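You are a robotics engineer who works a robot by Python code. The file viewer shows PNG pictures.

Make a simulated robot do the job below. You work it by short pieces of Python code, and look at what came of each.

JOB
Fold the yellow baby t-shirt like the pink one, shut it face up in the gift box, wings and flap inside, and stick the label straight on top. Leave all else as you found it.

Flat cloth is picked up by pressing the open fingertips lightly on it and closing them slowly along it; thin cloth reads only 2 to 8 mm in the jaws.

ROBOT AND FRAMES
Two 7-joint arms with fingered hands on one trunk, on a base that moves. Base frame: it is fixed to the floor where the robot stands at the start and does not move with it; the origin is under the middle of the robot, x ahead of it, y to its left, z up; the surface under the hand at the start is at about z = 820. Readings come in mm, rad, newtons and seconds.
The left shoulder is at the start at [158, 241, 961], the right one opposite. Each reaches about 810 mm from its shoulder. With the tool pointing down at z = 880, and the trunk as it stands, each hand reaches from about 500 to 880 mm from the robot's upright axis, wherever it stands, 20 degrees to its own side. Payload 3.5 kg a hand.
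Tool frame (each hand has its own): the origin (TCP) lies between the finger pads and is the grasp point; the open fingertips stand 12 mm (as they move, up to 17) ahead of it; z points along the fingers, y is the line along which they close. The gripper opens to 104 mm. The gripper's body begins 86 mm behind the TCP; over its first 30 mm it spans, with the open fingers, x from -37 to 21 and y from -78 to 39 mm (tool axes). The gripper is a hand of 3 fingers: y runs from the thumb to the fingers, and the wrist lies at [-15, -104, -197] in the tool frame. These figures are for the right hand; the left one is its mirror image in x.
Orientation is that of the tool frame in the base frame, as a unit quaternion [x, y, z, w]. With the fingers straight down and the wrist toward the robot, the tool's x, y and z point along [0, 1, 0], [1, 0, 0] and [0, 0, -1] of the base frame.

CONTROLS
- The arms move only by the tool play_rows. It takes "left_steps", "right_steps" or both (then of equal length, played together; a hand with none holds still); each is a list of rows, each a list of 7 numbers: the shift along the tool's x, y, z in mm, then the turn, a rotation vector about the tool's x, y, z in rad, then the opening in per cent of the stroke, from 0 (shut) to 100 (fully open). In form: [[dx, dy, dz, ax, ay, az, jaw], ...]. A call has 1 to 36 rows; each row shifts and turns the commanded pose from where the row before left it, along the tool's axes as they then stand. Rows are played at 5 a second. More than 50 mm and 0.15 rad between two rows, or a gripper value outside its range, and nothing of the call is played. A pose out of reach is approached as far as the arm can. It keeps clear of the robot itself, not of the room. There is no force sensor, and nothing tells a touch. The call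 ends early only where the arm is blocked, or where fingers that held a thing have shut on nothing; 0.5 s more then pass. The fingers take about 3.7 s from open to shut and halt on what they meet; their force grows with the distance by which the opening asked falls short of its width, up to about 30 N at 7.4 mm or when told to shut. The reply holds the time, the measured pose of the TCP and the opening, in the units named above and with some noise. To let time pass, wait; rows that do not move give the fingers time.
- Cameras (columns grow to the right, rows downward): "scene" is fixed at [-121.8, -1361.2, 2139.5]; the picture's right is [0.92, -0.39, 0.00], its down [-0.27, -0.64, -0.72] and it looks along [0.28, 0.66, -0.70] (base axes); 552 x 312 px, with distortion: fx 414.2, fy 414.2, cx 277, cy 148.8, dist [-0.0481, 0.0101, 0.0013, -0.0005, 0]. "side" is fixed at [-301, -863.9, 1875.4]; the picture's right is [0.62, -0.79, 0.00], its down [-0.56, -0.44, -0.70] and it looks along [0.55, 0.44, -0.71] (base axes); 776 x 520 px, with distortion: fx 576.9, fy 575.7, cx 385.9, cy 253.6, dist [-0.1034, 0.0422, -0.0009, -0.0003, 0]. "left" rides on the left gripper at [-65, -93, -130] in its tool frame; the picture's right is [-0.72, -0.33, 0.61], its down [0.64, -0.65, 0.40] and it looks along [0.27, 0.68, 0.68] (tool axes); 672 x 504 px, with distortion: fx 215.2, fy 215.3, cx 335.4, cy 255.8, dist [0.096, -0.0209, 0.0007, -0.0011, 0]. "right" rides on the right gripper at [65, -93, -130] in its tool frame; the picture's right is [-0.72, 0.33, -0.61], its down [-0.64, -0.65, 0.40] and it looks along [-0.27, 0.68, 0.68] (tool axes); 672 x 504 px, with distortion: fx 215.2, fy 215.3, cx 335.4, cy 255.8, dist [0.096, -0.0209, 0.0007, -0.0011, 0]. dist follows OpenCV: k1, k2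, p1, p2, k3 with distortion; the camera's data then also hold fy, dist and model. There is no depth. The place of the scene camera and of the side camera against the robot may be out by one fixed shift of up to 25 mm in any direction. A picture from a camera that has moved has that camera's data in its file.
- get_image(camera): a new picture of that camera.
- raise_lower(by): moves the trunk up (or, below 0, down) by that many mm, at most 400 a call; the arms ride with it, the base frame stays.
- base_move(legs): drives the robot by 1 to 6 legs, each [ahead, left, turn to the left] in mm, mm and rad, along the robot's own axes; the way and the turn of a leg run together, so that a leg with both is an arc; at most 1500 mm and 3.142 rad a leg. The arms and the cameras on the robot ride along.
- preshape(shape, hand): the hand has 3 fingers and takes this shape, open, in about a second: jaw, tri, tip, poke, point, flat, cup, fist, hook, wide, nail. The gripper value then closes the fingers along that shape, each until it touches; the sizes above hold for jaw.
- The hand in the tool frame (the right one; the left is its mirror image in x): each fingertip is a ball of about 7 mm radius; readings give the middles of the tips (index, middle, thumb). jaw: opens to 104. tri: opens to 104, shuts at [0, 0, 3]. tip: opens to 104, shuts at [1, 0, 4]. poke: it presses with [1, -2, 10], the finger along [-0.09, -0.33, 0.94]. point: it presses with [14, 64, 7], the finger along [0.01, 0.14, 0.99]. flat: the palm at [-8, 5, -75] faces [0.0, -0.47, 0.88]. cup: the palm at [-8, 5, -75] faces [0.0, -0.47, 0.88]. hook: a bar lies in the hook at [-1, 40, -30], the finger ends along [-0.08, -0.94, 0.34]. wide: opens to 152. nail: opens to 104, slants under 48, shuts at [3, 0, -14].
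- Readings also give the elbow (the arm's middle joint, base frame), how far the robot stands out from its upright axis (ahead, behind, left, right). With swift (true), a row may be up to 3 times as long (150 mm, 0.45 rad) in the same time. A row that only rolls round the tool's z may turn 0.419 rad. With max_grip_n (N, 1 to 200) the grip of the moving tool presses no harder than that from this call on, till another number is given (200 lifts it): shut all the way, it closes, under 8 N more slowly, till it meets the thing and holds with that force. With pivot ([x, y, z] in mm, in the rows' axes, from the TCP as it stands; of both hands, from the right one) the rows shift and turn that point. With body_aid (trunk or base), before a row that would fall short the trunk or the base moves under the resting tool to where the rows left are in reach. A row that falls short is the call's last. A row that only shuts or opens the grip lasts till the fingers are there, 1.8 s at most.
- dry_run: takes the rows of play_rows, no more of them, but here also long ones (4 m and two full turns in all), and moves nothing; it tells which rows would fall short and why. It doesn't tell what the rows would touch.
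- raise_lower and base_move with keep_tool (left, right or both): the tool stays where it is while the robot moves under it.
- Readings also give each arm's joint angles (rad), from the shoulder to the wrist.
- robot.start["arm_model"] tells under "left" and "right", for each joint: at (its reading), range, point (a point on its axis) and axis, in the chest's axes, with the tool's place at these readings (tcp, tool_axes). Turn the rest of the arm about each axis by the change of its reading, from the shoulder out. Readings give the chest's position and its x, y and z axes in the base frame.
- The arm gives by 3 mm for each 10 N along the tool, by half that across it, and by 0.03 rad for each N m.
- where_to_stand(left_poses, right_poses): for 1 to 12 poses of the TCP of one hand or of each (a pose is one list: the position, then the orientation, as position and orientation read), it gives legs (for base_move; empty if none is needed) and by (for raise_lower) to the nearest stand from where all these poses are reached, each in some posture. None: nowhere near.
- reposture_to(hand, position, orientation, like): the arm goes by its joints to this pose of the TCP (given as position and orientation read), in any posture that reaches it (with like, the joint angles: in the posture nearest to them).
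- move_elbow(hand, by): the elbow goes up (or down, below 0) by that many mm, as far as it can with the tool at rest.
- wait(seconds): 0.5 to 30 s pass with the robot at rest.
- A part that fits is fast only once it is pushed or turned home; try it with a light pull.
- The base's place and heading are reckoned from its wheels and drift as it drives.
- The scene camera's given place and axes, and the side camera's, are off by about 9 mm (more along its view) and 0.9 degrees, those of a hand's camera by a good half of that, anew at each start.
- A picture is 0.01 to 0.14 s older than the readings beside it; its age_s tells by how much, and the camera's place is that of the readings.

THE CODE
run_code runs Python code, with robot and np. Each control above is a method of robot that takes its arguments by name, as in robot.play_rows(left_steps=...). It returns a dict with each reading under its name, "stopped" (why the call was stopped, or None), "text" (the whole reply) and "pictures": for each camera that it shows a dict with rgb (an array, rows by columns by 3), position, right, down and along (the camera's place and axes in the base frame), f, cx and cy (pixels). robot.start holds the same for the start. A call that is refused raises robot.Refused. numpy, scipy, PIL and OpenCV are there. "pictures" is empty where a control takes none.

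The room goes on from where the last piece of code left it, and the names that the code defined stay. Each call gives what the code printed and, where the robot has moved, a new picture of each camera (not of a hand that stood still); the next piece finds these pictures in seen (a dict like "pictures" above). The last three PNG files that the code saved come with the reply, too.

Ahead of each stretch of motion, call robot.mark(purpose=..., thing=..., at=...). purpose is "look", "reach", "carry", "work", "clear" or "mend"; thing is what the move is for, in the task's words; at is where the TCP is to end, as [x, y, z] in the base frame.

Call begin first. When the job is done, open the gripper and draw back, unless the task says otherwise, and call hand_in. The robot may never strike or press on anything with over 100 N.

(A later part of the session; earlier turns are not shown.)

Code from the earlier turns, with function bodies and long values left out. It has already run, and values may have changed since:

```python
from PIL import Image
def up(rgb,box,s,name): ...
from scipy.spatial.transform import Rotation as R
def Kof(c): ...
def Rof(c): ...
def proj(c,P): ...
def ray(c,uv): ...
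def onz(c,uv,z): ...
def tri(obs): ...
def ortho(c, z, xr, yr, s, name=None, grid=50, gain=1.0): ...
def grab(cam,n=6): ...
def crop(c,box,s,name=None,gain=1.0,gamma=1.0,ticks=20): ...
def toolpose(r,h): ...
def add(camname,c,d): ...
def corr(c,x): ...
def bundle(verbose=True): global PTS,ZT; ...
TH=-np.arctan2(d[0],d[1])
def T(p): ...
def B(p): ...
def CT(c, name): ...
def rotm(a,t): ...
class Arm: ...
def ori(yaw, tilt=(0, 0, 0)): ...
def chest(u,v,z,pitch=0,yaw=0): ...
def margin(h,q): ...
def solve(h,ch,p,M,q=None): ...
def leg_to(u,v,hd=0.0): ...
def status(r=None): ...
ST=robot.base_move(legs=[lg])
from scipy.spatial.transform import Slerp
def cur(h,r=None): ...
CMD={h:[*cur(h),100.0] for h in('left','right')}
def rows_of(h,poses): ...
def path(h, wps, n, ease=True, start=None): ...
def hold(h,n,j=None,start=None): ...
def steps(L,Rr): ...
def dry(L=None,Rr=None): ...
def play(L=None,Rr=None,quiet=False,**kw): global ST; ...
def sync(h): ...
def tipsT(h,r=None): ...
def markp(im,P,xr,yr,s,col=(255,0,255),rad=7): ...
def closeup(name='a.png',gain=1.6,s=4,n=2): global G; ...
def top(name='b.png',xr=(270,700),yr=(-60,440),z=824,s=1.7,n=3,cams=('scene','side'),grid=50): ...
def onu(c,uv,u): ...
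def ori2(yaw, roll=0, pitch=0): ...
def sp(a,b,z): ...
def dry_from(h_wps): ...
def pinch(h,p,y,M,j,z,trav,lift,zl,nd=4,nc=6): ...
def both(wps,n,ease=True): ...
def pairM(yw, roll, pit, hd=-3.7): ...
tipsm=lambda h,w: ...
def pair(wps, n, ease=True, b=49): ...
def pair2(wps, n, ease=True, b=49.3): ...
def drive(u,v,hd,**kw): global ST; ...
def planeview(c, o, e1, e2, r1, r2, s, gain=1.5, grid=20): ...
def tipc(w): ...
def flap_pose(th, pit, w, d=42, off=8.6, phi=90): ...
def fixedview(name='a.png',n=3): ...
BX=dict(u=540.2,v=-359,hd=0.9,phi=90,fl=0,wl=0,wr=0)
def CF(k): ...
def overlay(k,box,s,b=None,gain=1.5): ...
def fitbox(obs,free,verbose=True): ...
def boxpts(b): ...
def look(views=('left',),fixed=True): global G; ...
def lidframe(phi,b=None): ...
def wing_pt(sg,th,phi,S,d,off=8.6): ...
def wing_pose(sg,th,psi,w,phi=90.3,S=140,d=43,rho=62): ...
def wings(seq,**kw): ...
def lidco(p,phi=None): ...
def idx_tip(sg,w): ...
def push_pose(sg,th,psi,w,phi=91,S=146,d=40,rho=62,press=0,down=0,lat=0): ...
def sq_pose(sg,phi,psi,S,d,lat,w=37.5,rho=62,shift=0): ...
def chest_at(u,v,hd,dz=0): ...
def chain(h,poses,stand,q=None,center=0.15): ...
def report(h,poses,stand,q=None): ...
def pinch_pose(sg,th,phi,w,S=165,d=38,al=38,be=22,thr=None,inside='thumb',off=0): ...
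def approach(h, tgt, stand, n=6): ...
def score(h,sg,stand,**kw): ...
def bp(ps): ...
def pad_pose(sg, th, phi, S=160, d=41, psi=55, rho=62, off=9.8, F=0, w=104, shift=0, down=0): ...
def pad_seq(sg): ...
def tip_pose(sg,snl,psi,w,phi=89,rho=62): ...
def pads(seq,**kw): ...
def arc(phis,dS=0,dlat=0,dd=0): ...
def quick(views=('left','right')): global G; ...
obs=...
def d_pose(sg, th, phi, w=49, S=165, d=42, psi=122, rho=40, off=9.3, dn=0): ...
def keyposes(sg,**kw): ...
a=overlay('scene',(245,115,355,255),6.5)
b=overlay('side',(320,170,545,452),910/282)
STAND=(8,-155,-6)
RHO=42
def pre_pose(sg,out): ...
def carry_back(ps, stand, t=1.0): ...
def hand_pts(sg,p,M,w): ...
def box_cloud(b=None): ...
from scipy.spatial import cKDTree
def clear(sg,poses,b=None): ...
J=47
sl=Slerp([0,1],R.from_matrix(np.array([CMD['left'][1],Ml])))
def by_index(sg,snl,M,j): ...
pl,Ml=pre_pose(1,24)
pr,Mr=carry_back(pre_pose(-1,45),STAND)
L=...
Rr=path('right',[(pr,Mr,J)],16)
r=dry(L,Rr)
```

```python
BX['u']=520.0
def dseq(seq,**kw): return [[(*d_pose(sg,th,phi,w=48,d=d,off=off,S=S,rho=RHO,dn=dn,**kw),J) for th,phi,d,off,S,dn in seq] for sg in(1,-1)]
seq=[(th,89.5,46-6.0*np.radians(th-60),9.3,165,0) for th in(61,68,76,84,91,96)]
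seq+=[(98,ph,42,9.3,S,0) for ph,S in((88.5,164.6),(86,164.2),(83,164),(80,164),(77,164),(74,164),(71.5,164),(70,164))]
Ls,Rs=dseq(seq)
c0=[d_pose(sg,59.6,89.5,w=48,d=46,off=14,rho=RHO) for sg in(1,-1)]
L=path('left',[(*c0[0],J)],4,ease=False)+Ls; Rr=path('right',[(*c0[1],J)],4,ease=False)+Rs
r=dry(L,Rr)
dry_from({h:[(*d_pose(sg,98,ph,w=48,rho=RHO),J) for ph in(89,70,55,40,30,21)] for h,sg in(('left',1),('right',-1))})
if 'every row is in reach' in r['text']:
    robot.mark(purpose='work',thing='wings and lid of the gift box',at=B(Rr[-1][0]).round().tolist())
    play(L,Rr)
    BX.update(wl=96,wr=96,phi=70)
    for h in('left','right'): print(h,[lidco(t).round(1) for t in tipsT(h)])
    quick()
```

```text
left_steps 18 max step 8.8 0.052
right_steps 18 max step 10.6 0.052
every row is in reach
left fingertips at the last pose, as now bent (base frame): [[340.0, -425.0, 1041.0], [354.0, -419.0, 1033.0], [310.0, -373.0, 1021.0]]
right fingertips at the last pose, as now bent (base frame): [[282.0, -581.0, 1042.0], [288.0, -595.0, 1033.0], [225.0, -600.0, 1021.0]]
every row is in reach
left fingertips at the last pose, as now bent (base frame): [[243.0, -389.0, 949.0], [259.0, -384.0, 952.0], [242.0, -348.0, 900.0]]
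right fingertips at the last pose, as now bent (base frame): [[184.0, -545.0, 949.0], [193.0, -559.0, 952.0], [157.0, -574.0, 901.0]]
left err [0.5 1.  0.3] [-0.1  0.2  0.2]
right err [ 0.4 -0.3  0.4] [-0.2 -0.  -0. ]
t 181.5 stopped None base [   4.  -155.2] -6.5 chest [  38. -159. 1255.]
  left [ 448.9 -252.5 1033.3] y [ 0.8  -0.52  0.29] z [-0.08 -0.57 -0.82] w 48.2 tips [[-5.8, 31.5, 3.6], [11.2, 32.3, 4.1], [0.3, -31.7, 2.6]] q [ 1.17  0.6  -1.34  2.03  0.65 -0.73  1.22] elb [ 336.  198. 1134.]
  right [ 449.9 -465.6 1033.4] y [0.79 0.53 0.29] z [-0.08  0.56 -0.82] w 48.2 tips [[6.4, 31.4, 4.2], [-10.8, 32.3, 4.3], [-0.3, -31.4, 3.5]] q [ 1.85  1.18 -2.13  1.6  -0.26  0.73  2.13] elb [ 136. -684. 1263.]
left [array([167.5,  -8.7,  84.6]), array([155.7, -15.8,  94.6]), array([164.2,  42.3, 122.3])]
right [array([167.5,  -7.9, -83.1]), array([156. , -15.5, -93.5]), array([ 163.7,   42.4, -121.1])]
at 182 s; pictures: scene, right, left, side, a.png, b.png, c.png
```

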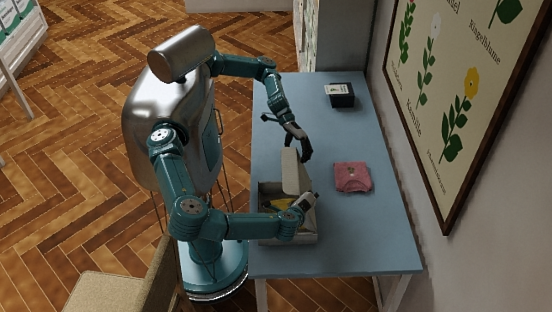

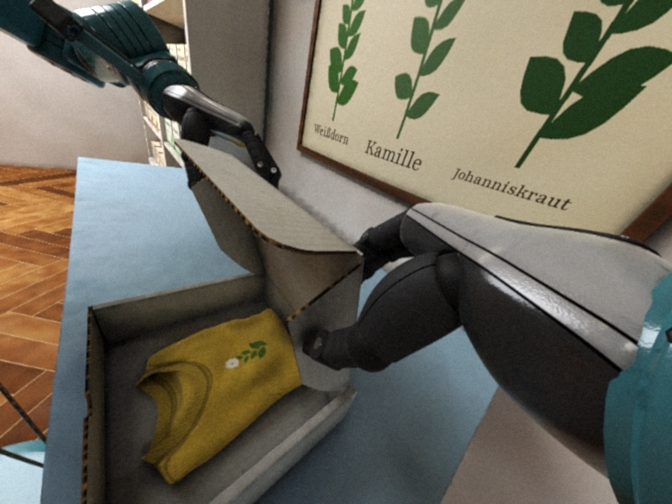

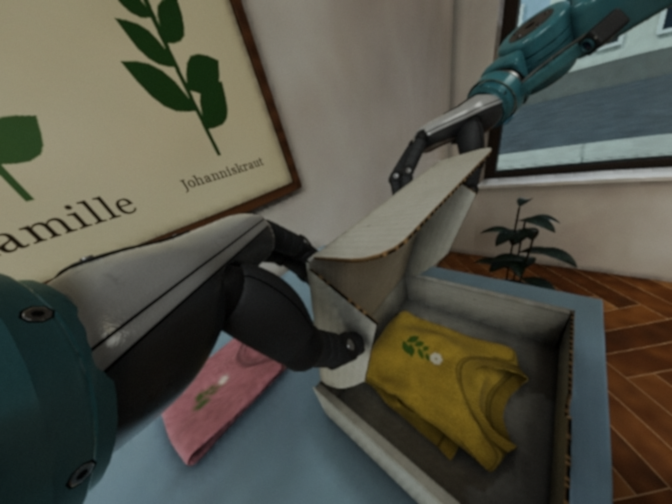

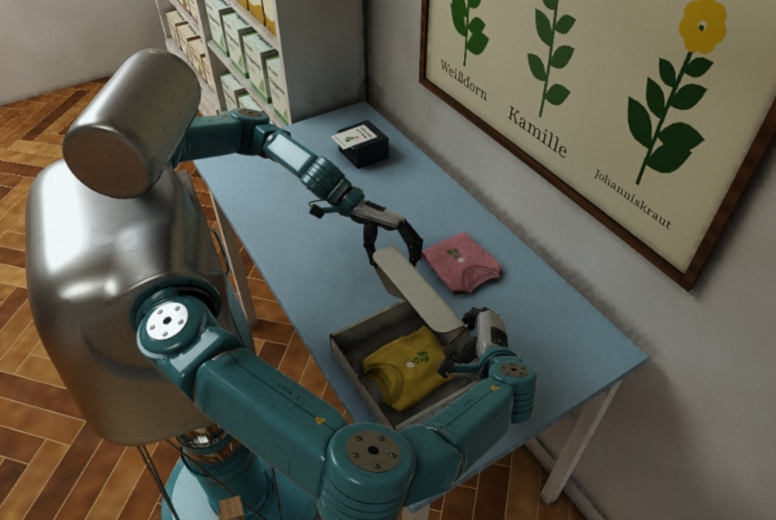

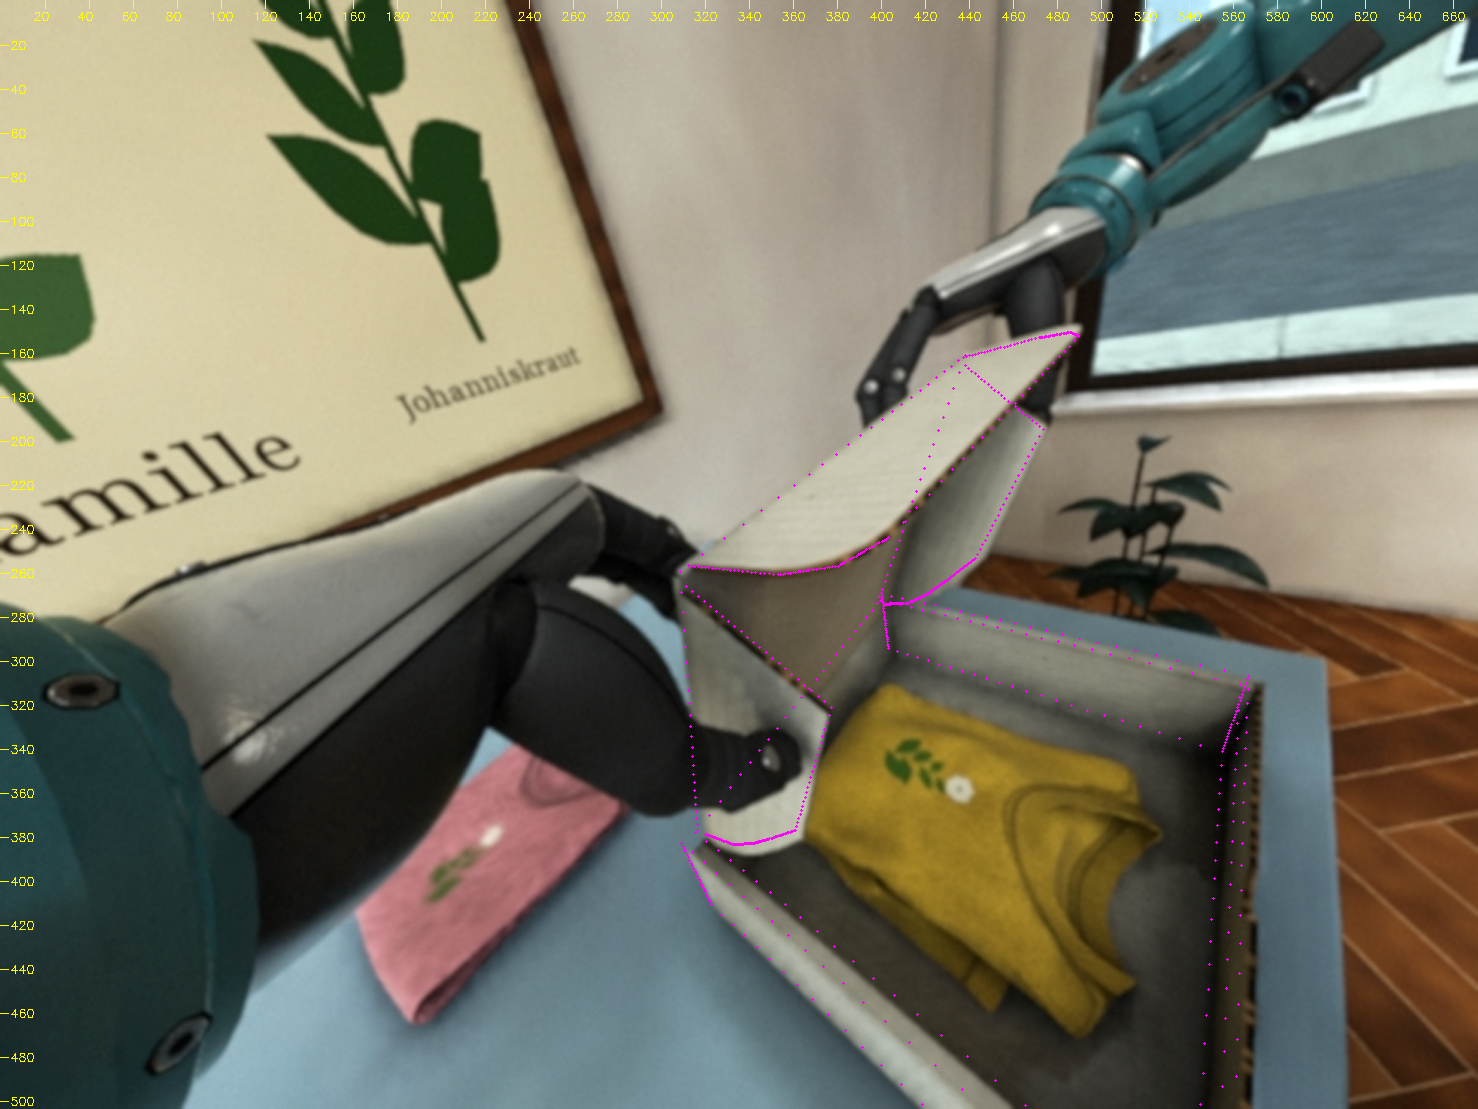

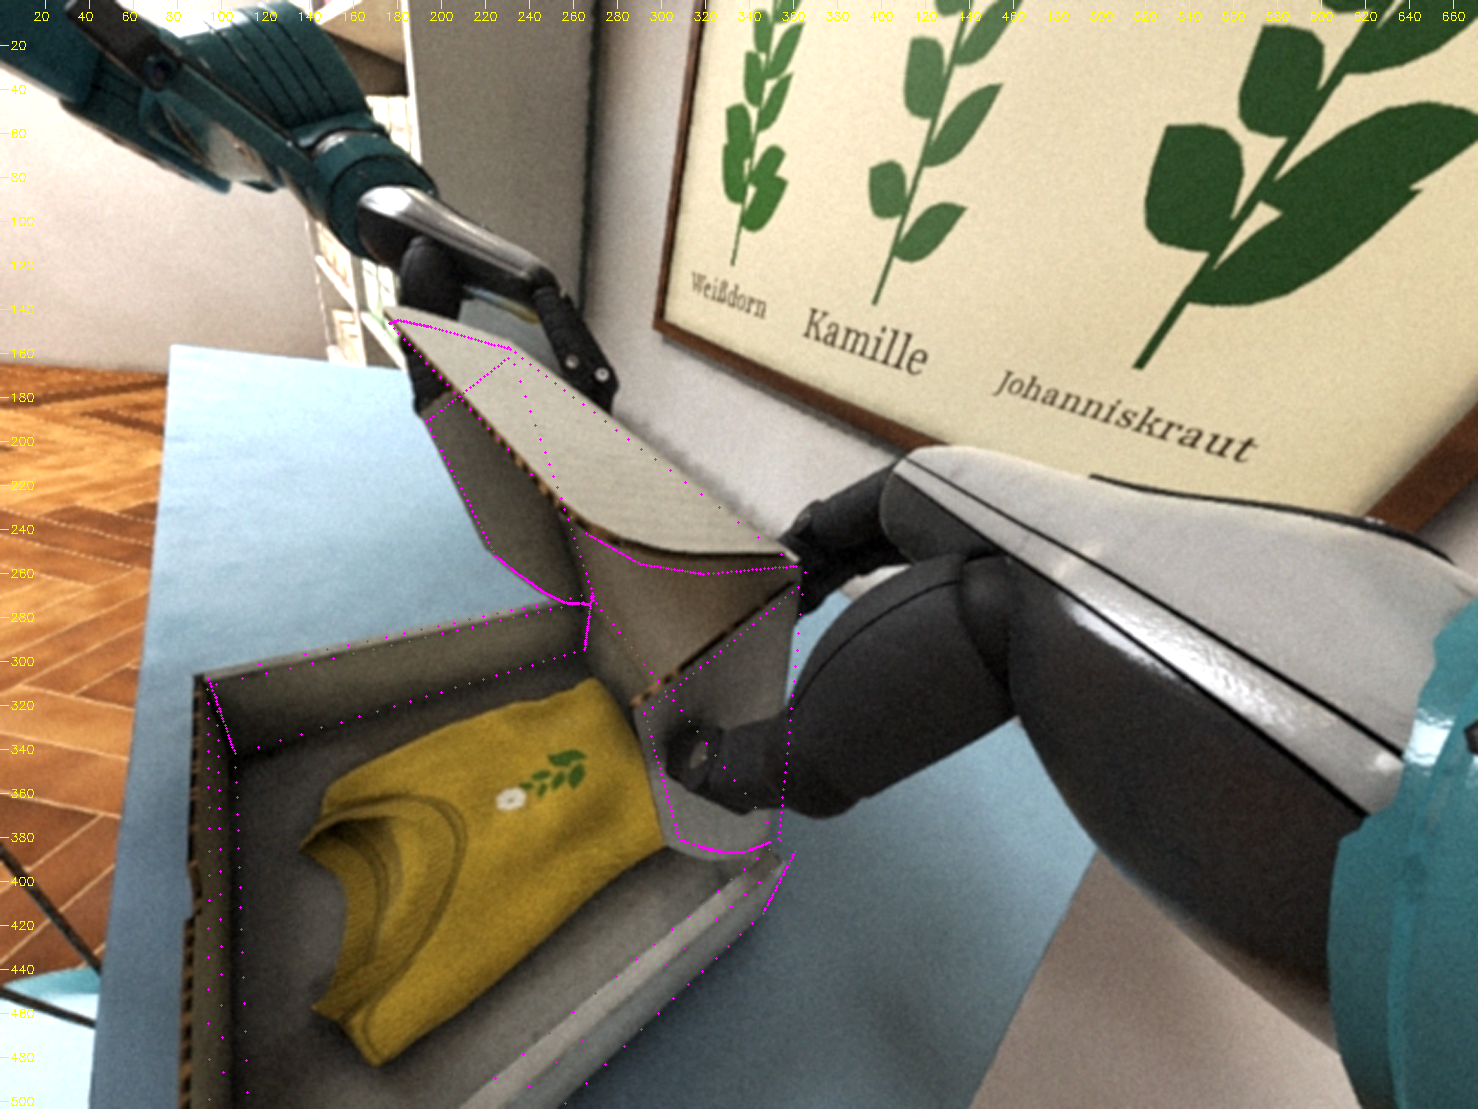

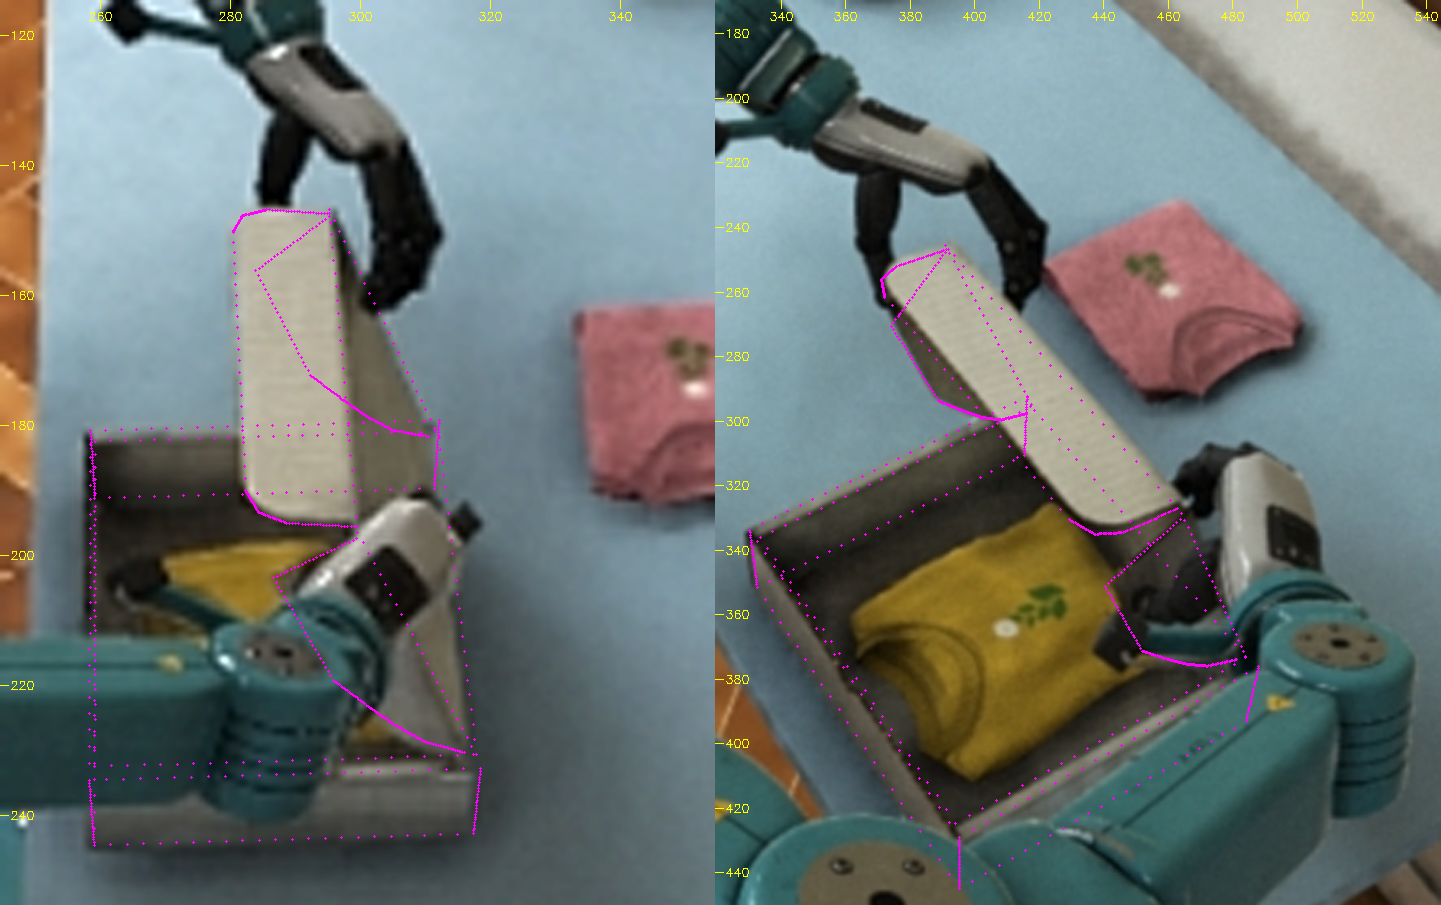

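```python
def dturn(phis,dS=0):
    # turn both commanded poses about the hinge, from the model's present angle
    H,s,n,y,Rb=lidframe(BX['phi']); out=[]
    for h in('left','right'):
        p,M,j=CMD[h]; o=[]
        for i,ph in enumerate(phis):
            Q=R.from_rotvec(y*np.radians(ph-BX['phi'])).as_matrix(); o.append((H+Q@(p+s*dS*(i+1)/len(phis)-H),Q@M,j))
        out.append(o)
    return out
BX.update(u=518.3,phi=70.5)
L,Rr=dturn([69,66.3,63.3,60.3,57.3,54.3,51.3,48.7,46.8,46])
r=dry(L,Rr)
if 'every row is in reach' in r['text']:
    robot.mark(purpose='work',thing='lid of the gift box',at=B(Rr[-1][0]).round().tolist())
    play(L,Rr)
    BX.update(phi=46)
    for h in('left','right'): print(h,[lidco(t).round(1) for t in tipsT(h)])
    quick()
```

```text
left_steps 10 max step 8.7 0.052
right_steps 10 max step 8.7 0.052
every row is in reach
left fingertips at the last pose, as now bent (base frame): [[282.0, -403.0, 1007.0], [298.0, -398.0, 1004.0], [264.0, -356.0, 969.0]]
right fingertips at the last pose, as now bent (base frame): [[224.0, -559.0, 1007.0], [233.0, -574.0, 1004.0], [179.0, -583.0, 969.0]]
left err [-0.4  0.3  0.7] [-0.3  0.2 -0.2]
right err [ 0.4 -0.5  0.2] [-0.2  0.2 -0.1]
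t 184.1 stopped None base [   4.  -155.2] -6.5 chest [  37. -159. 1256.]
  left [ 391.6 -253.5  991.4] y [ 0.61 -0.53  0.59] z [ 0.27 -0.57 -0.78] w 48.5 tips [[-5.0, 31.7, 3.9], [11.2, 32.3, 4.1], [0.1, -32.6, 2.4]] q [ 0.78  0.59 -1.36  2.23 -0.19 -0.79  1.25] elb [ 274.  202. 1053.]
  right [ 393.5 -466.1  990.9] y [0.61 0.53 0.59] z [ 0.26  0.57 -0.78] w 49.0 tips [[5.6, 31.5, 4.3], [-10.8, 32.3, 4.3], [0.2, -33.8, 2.9]] q [ 1.44  1.44 -1.93  1.85  0.14  0.58  1.2 ] elb [  60. -702. 1229.]
left [array([167. ,  -8.8,  84. ]), array([156. , -15.6,  93.7]), array([164.2,  43.2, 122.1])]
right [array([166. ,  -8.4, -83.7]), array([155.1, -15.7, -93.7]), array([ 163.3,   44.2, -122.6])]
at 184 s; pictures: scene, right, left, side, a.png, b.png, c.png
```

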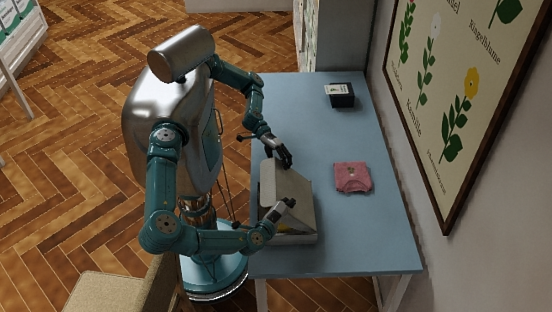

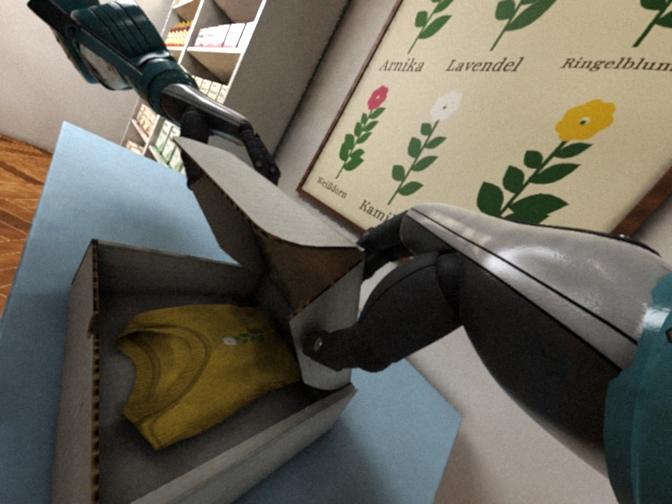

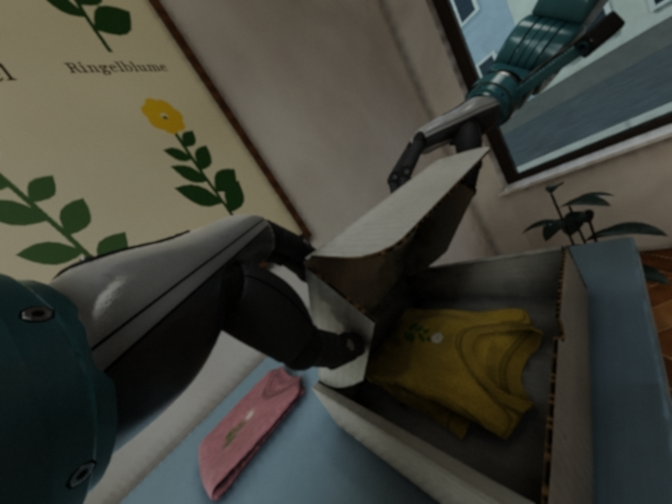

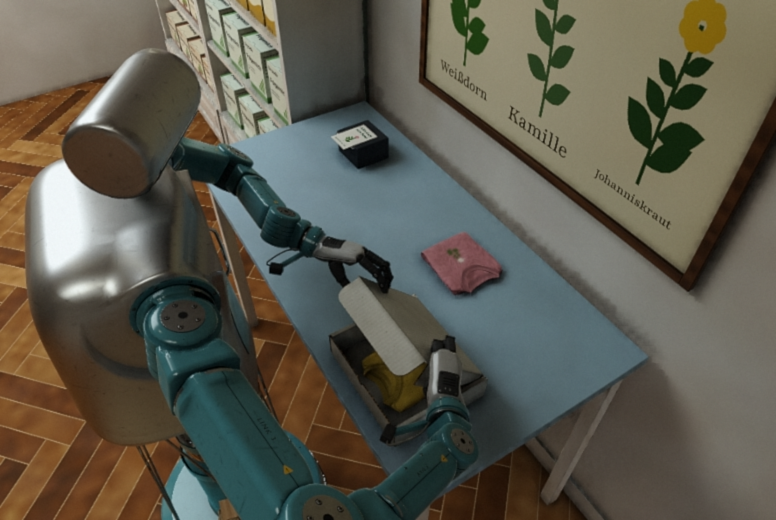

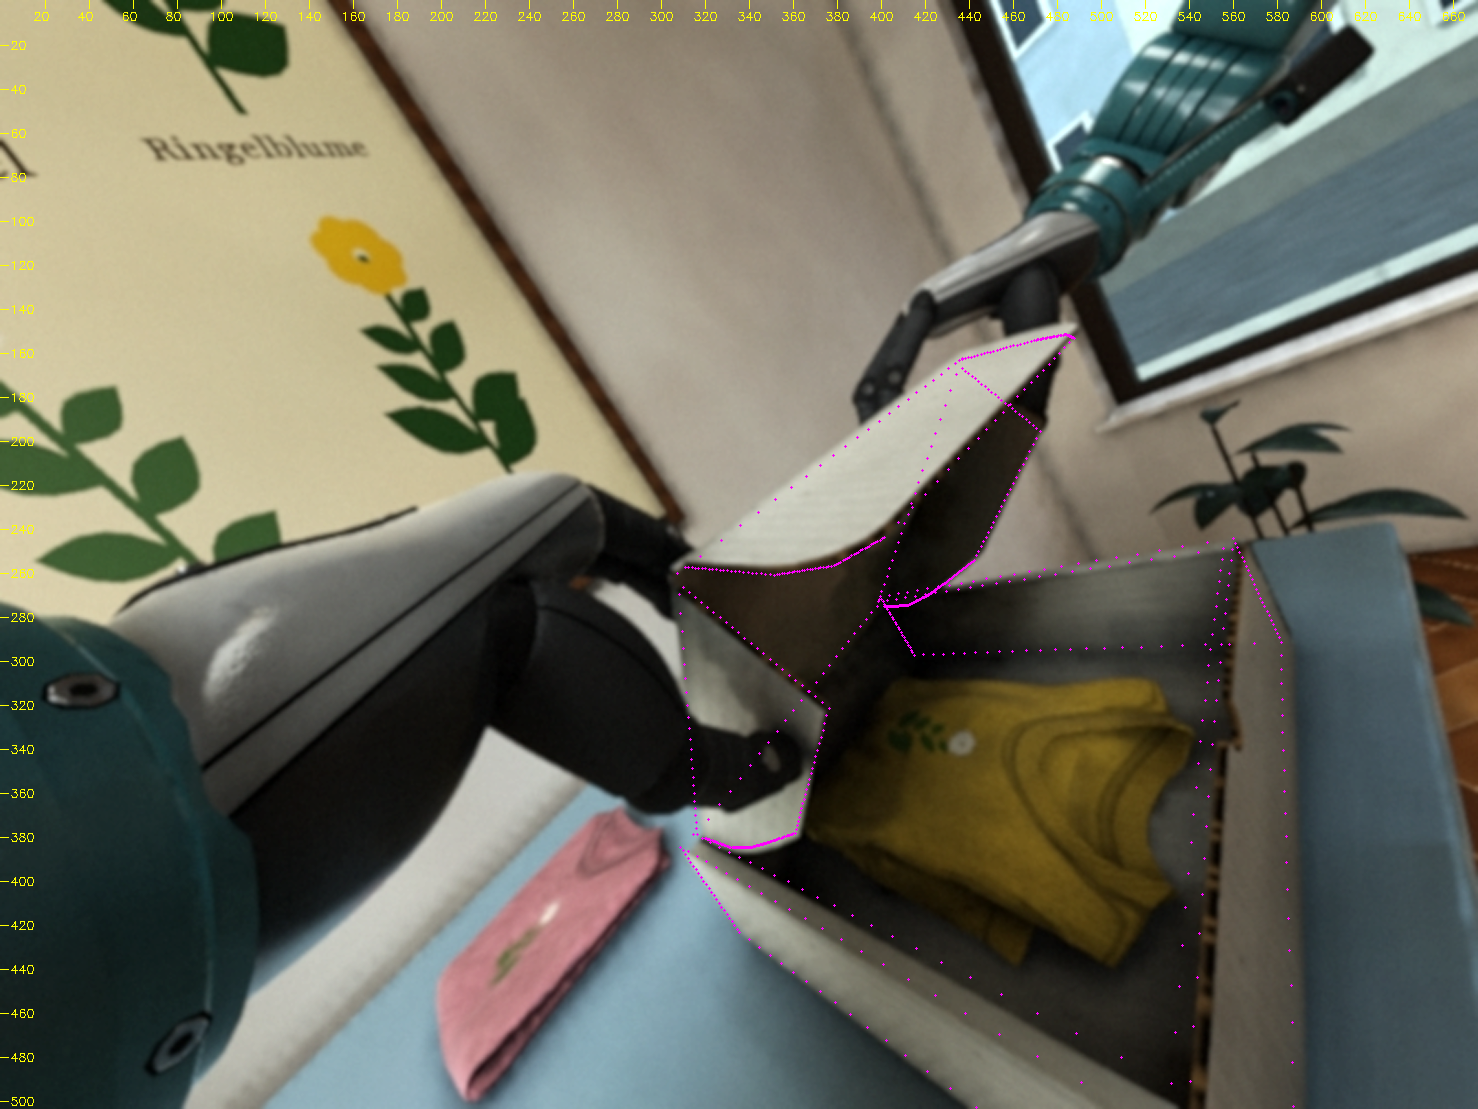

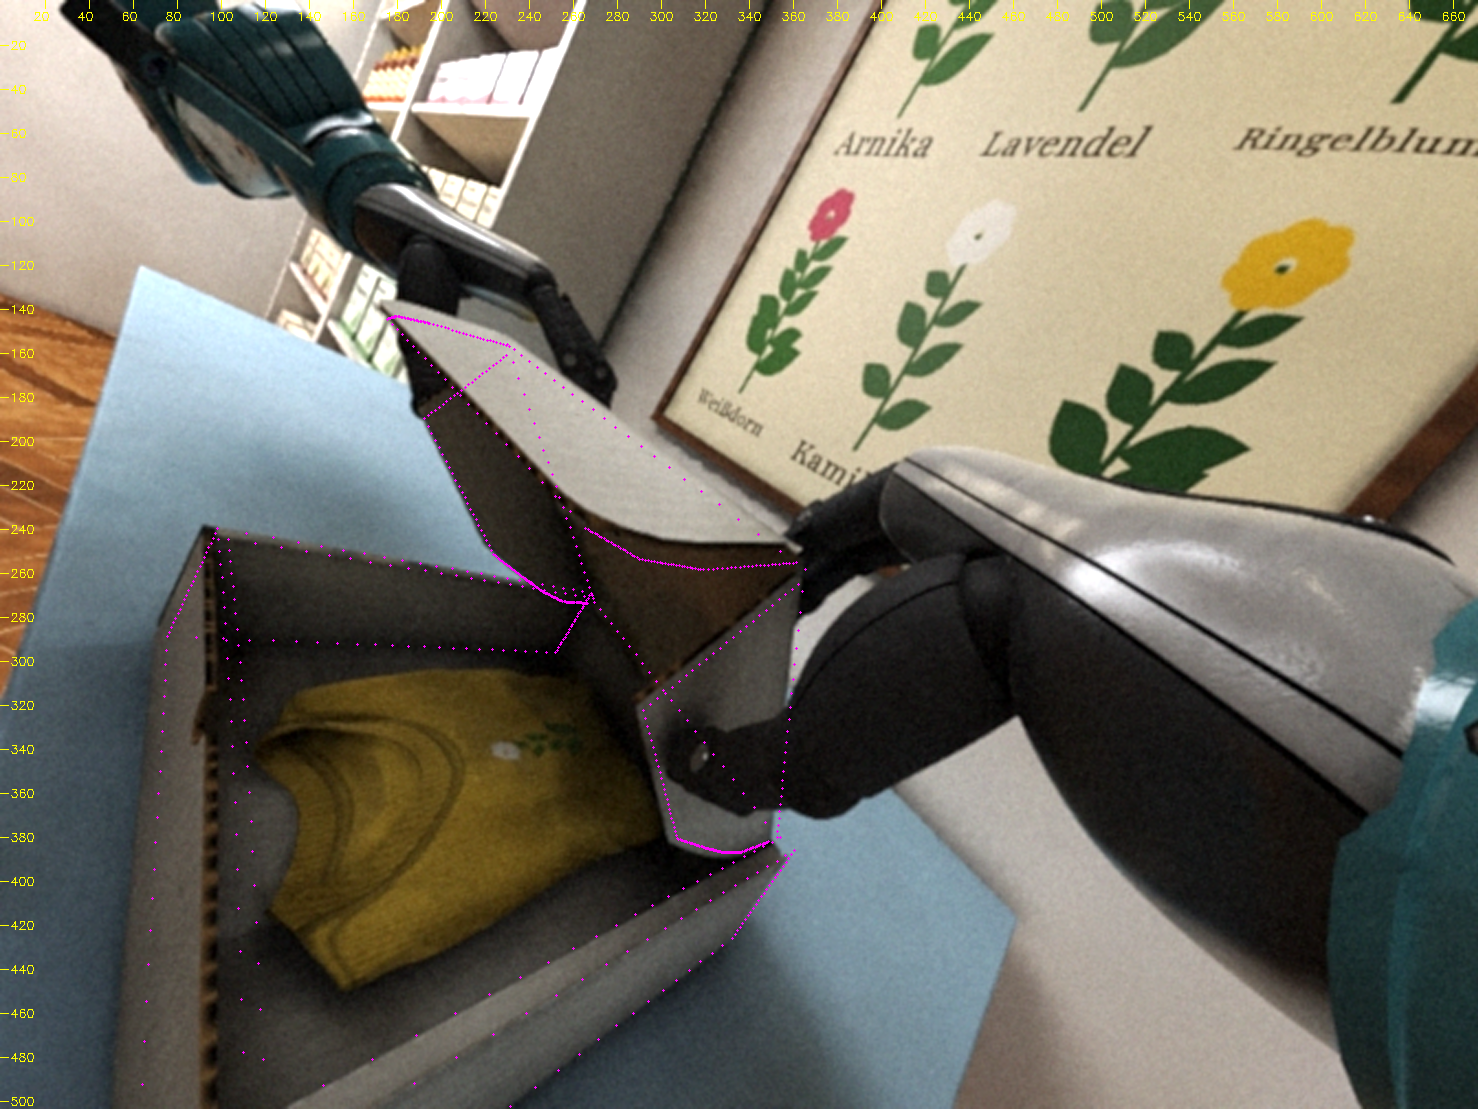

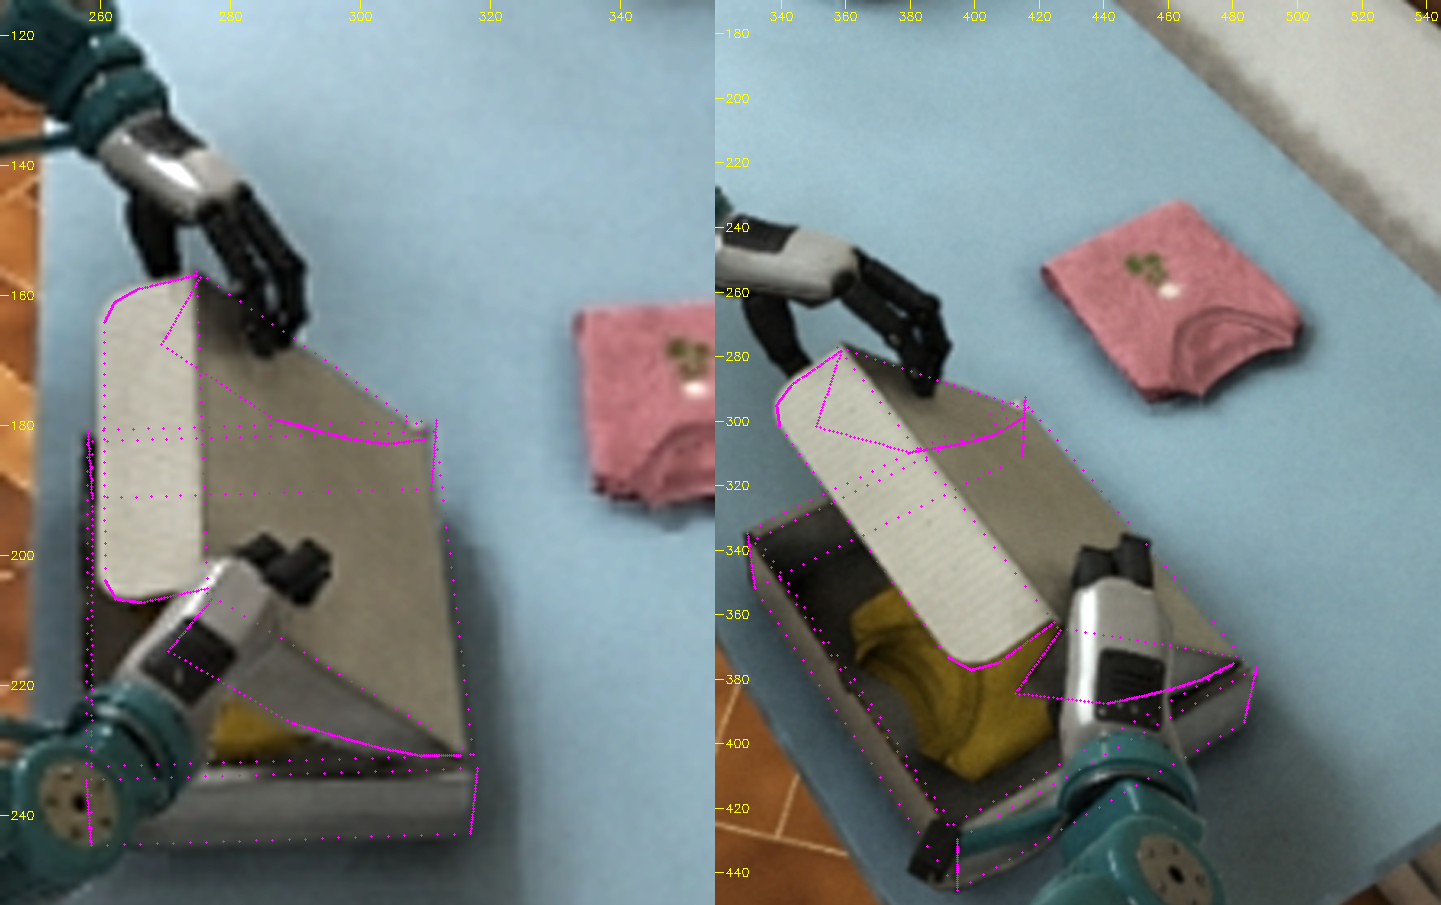

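```python
BX.update(u=517.5)
L,Rr=dturn([44.5,41.8,38.8,35.8,32.8,29.8,27,24.8,23.5,23])
r=dry(L,Rr)
if 'every row is in reach' in r['text']:
    robot.mark(purpose='work',thing='lid of the gift box',at=B(Rr[-1][0]).round().tolist())
    play(L,Rr)
    BX.update(phi=23)
    for h in('left','right'): print(h,[lidco(t).round(1) for t in tipsT(h)])
    quick()
```

```text
left_steps 10 max step 8.7 0.052
right_steps 10 max step 8.7 0.052
every row is in reach
left fingertips at the last pose, as now bent (base frame): [[246.0, -389.0, 955.0], [261.0, -384.0, 957.0], [242.0, -347.0, 905.0]]
right fingertips at the last pose, as now bent (base frame): [[187.0, -545.0, 955.0], [195.0, -560.0, 957.0], [157.0, -575.0, 905.0]]
left err [-0.1  0.8 -0.3] [ 0.  -0.1  0.1]
right err [-0.1 -0.5  0.3] [-0.3 -0.1 -0.1]
t 186.5 stopped None base [   4.  -155.2] -6.5 chest [  38. -160. 1255.]
  left [ 359.3 -253.2  932.9] y [ 0.33 -0.53  0.78] z [ 0.56 -0.56 -0.61] w 48.5 tips [[-6.3, 32.3, 3.3], [11.2, 32.3, 4.1], [0.0, -31.7, 3.7]] q [ 0.4   0.55 -1.34  2.05 -1.1  -0.59  1.41] elb [187. 199. 996.]
  right [ 360.5 -466.2  933.5] y [0.32 0.53 0.78] z [ 0.55  0.57 -0.61] w 49.0 tips [[5.6, 31.5, 4.3], [-10.8, 32.3, 4.3], [0.2, -33.8, 2.9]] q [ 1.04  1.36 -1.89  1.73  0.64  0.92  0.23] elb [  65. -695. 1194.]
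left [array([166.9,  -9. ,  83.7]), array([154.7, -15.7,  94.3]), array([161.9,  42.9, 121.4])]
right [array([165.9,  -8.7, -83.6]), array([155. , -16. , -93.5]), array([ 162.9,   43.9, -122.6])]
at 186 s; pictures: scene, right, left, side, a.png, b.png, c.png
```

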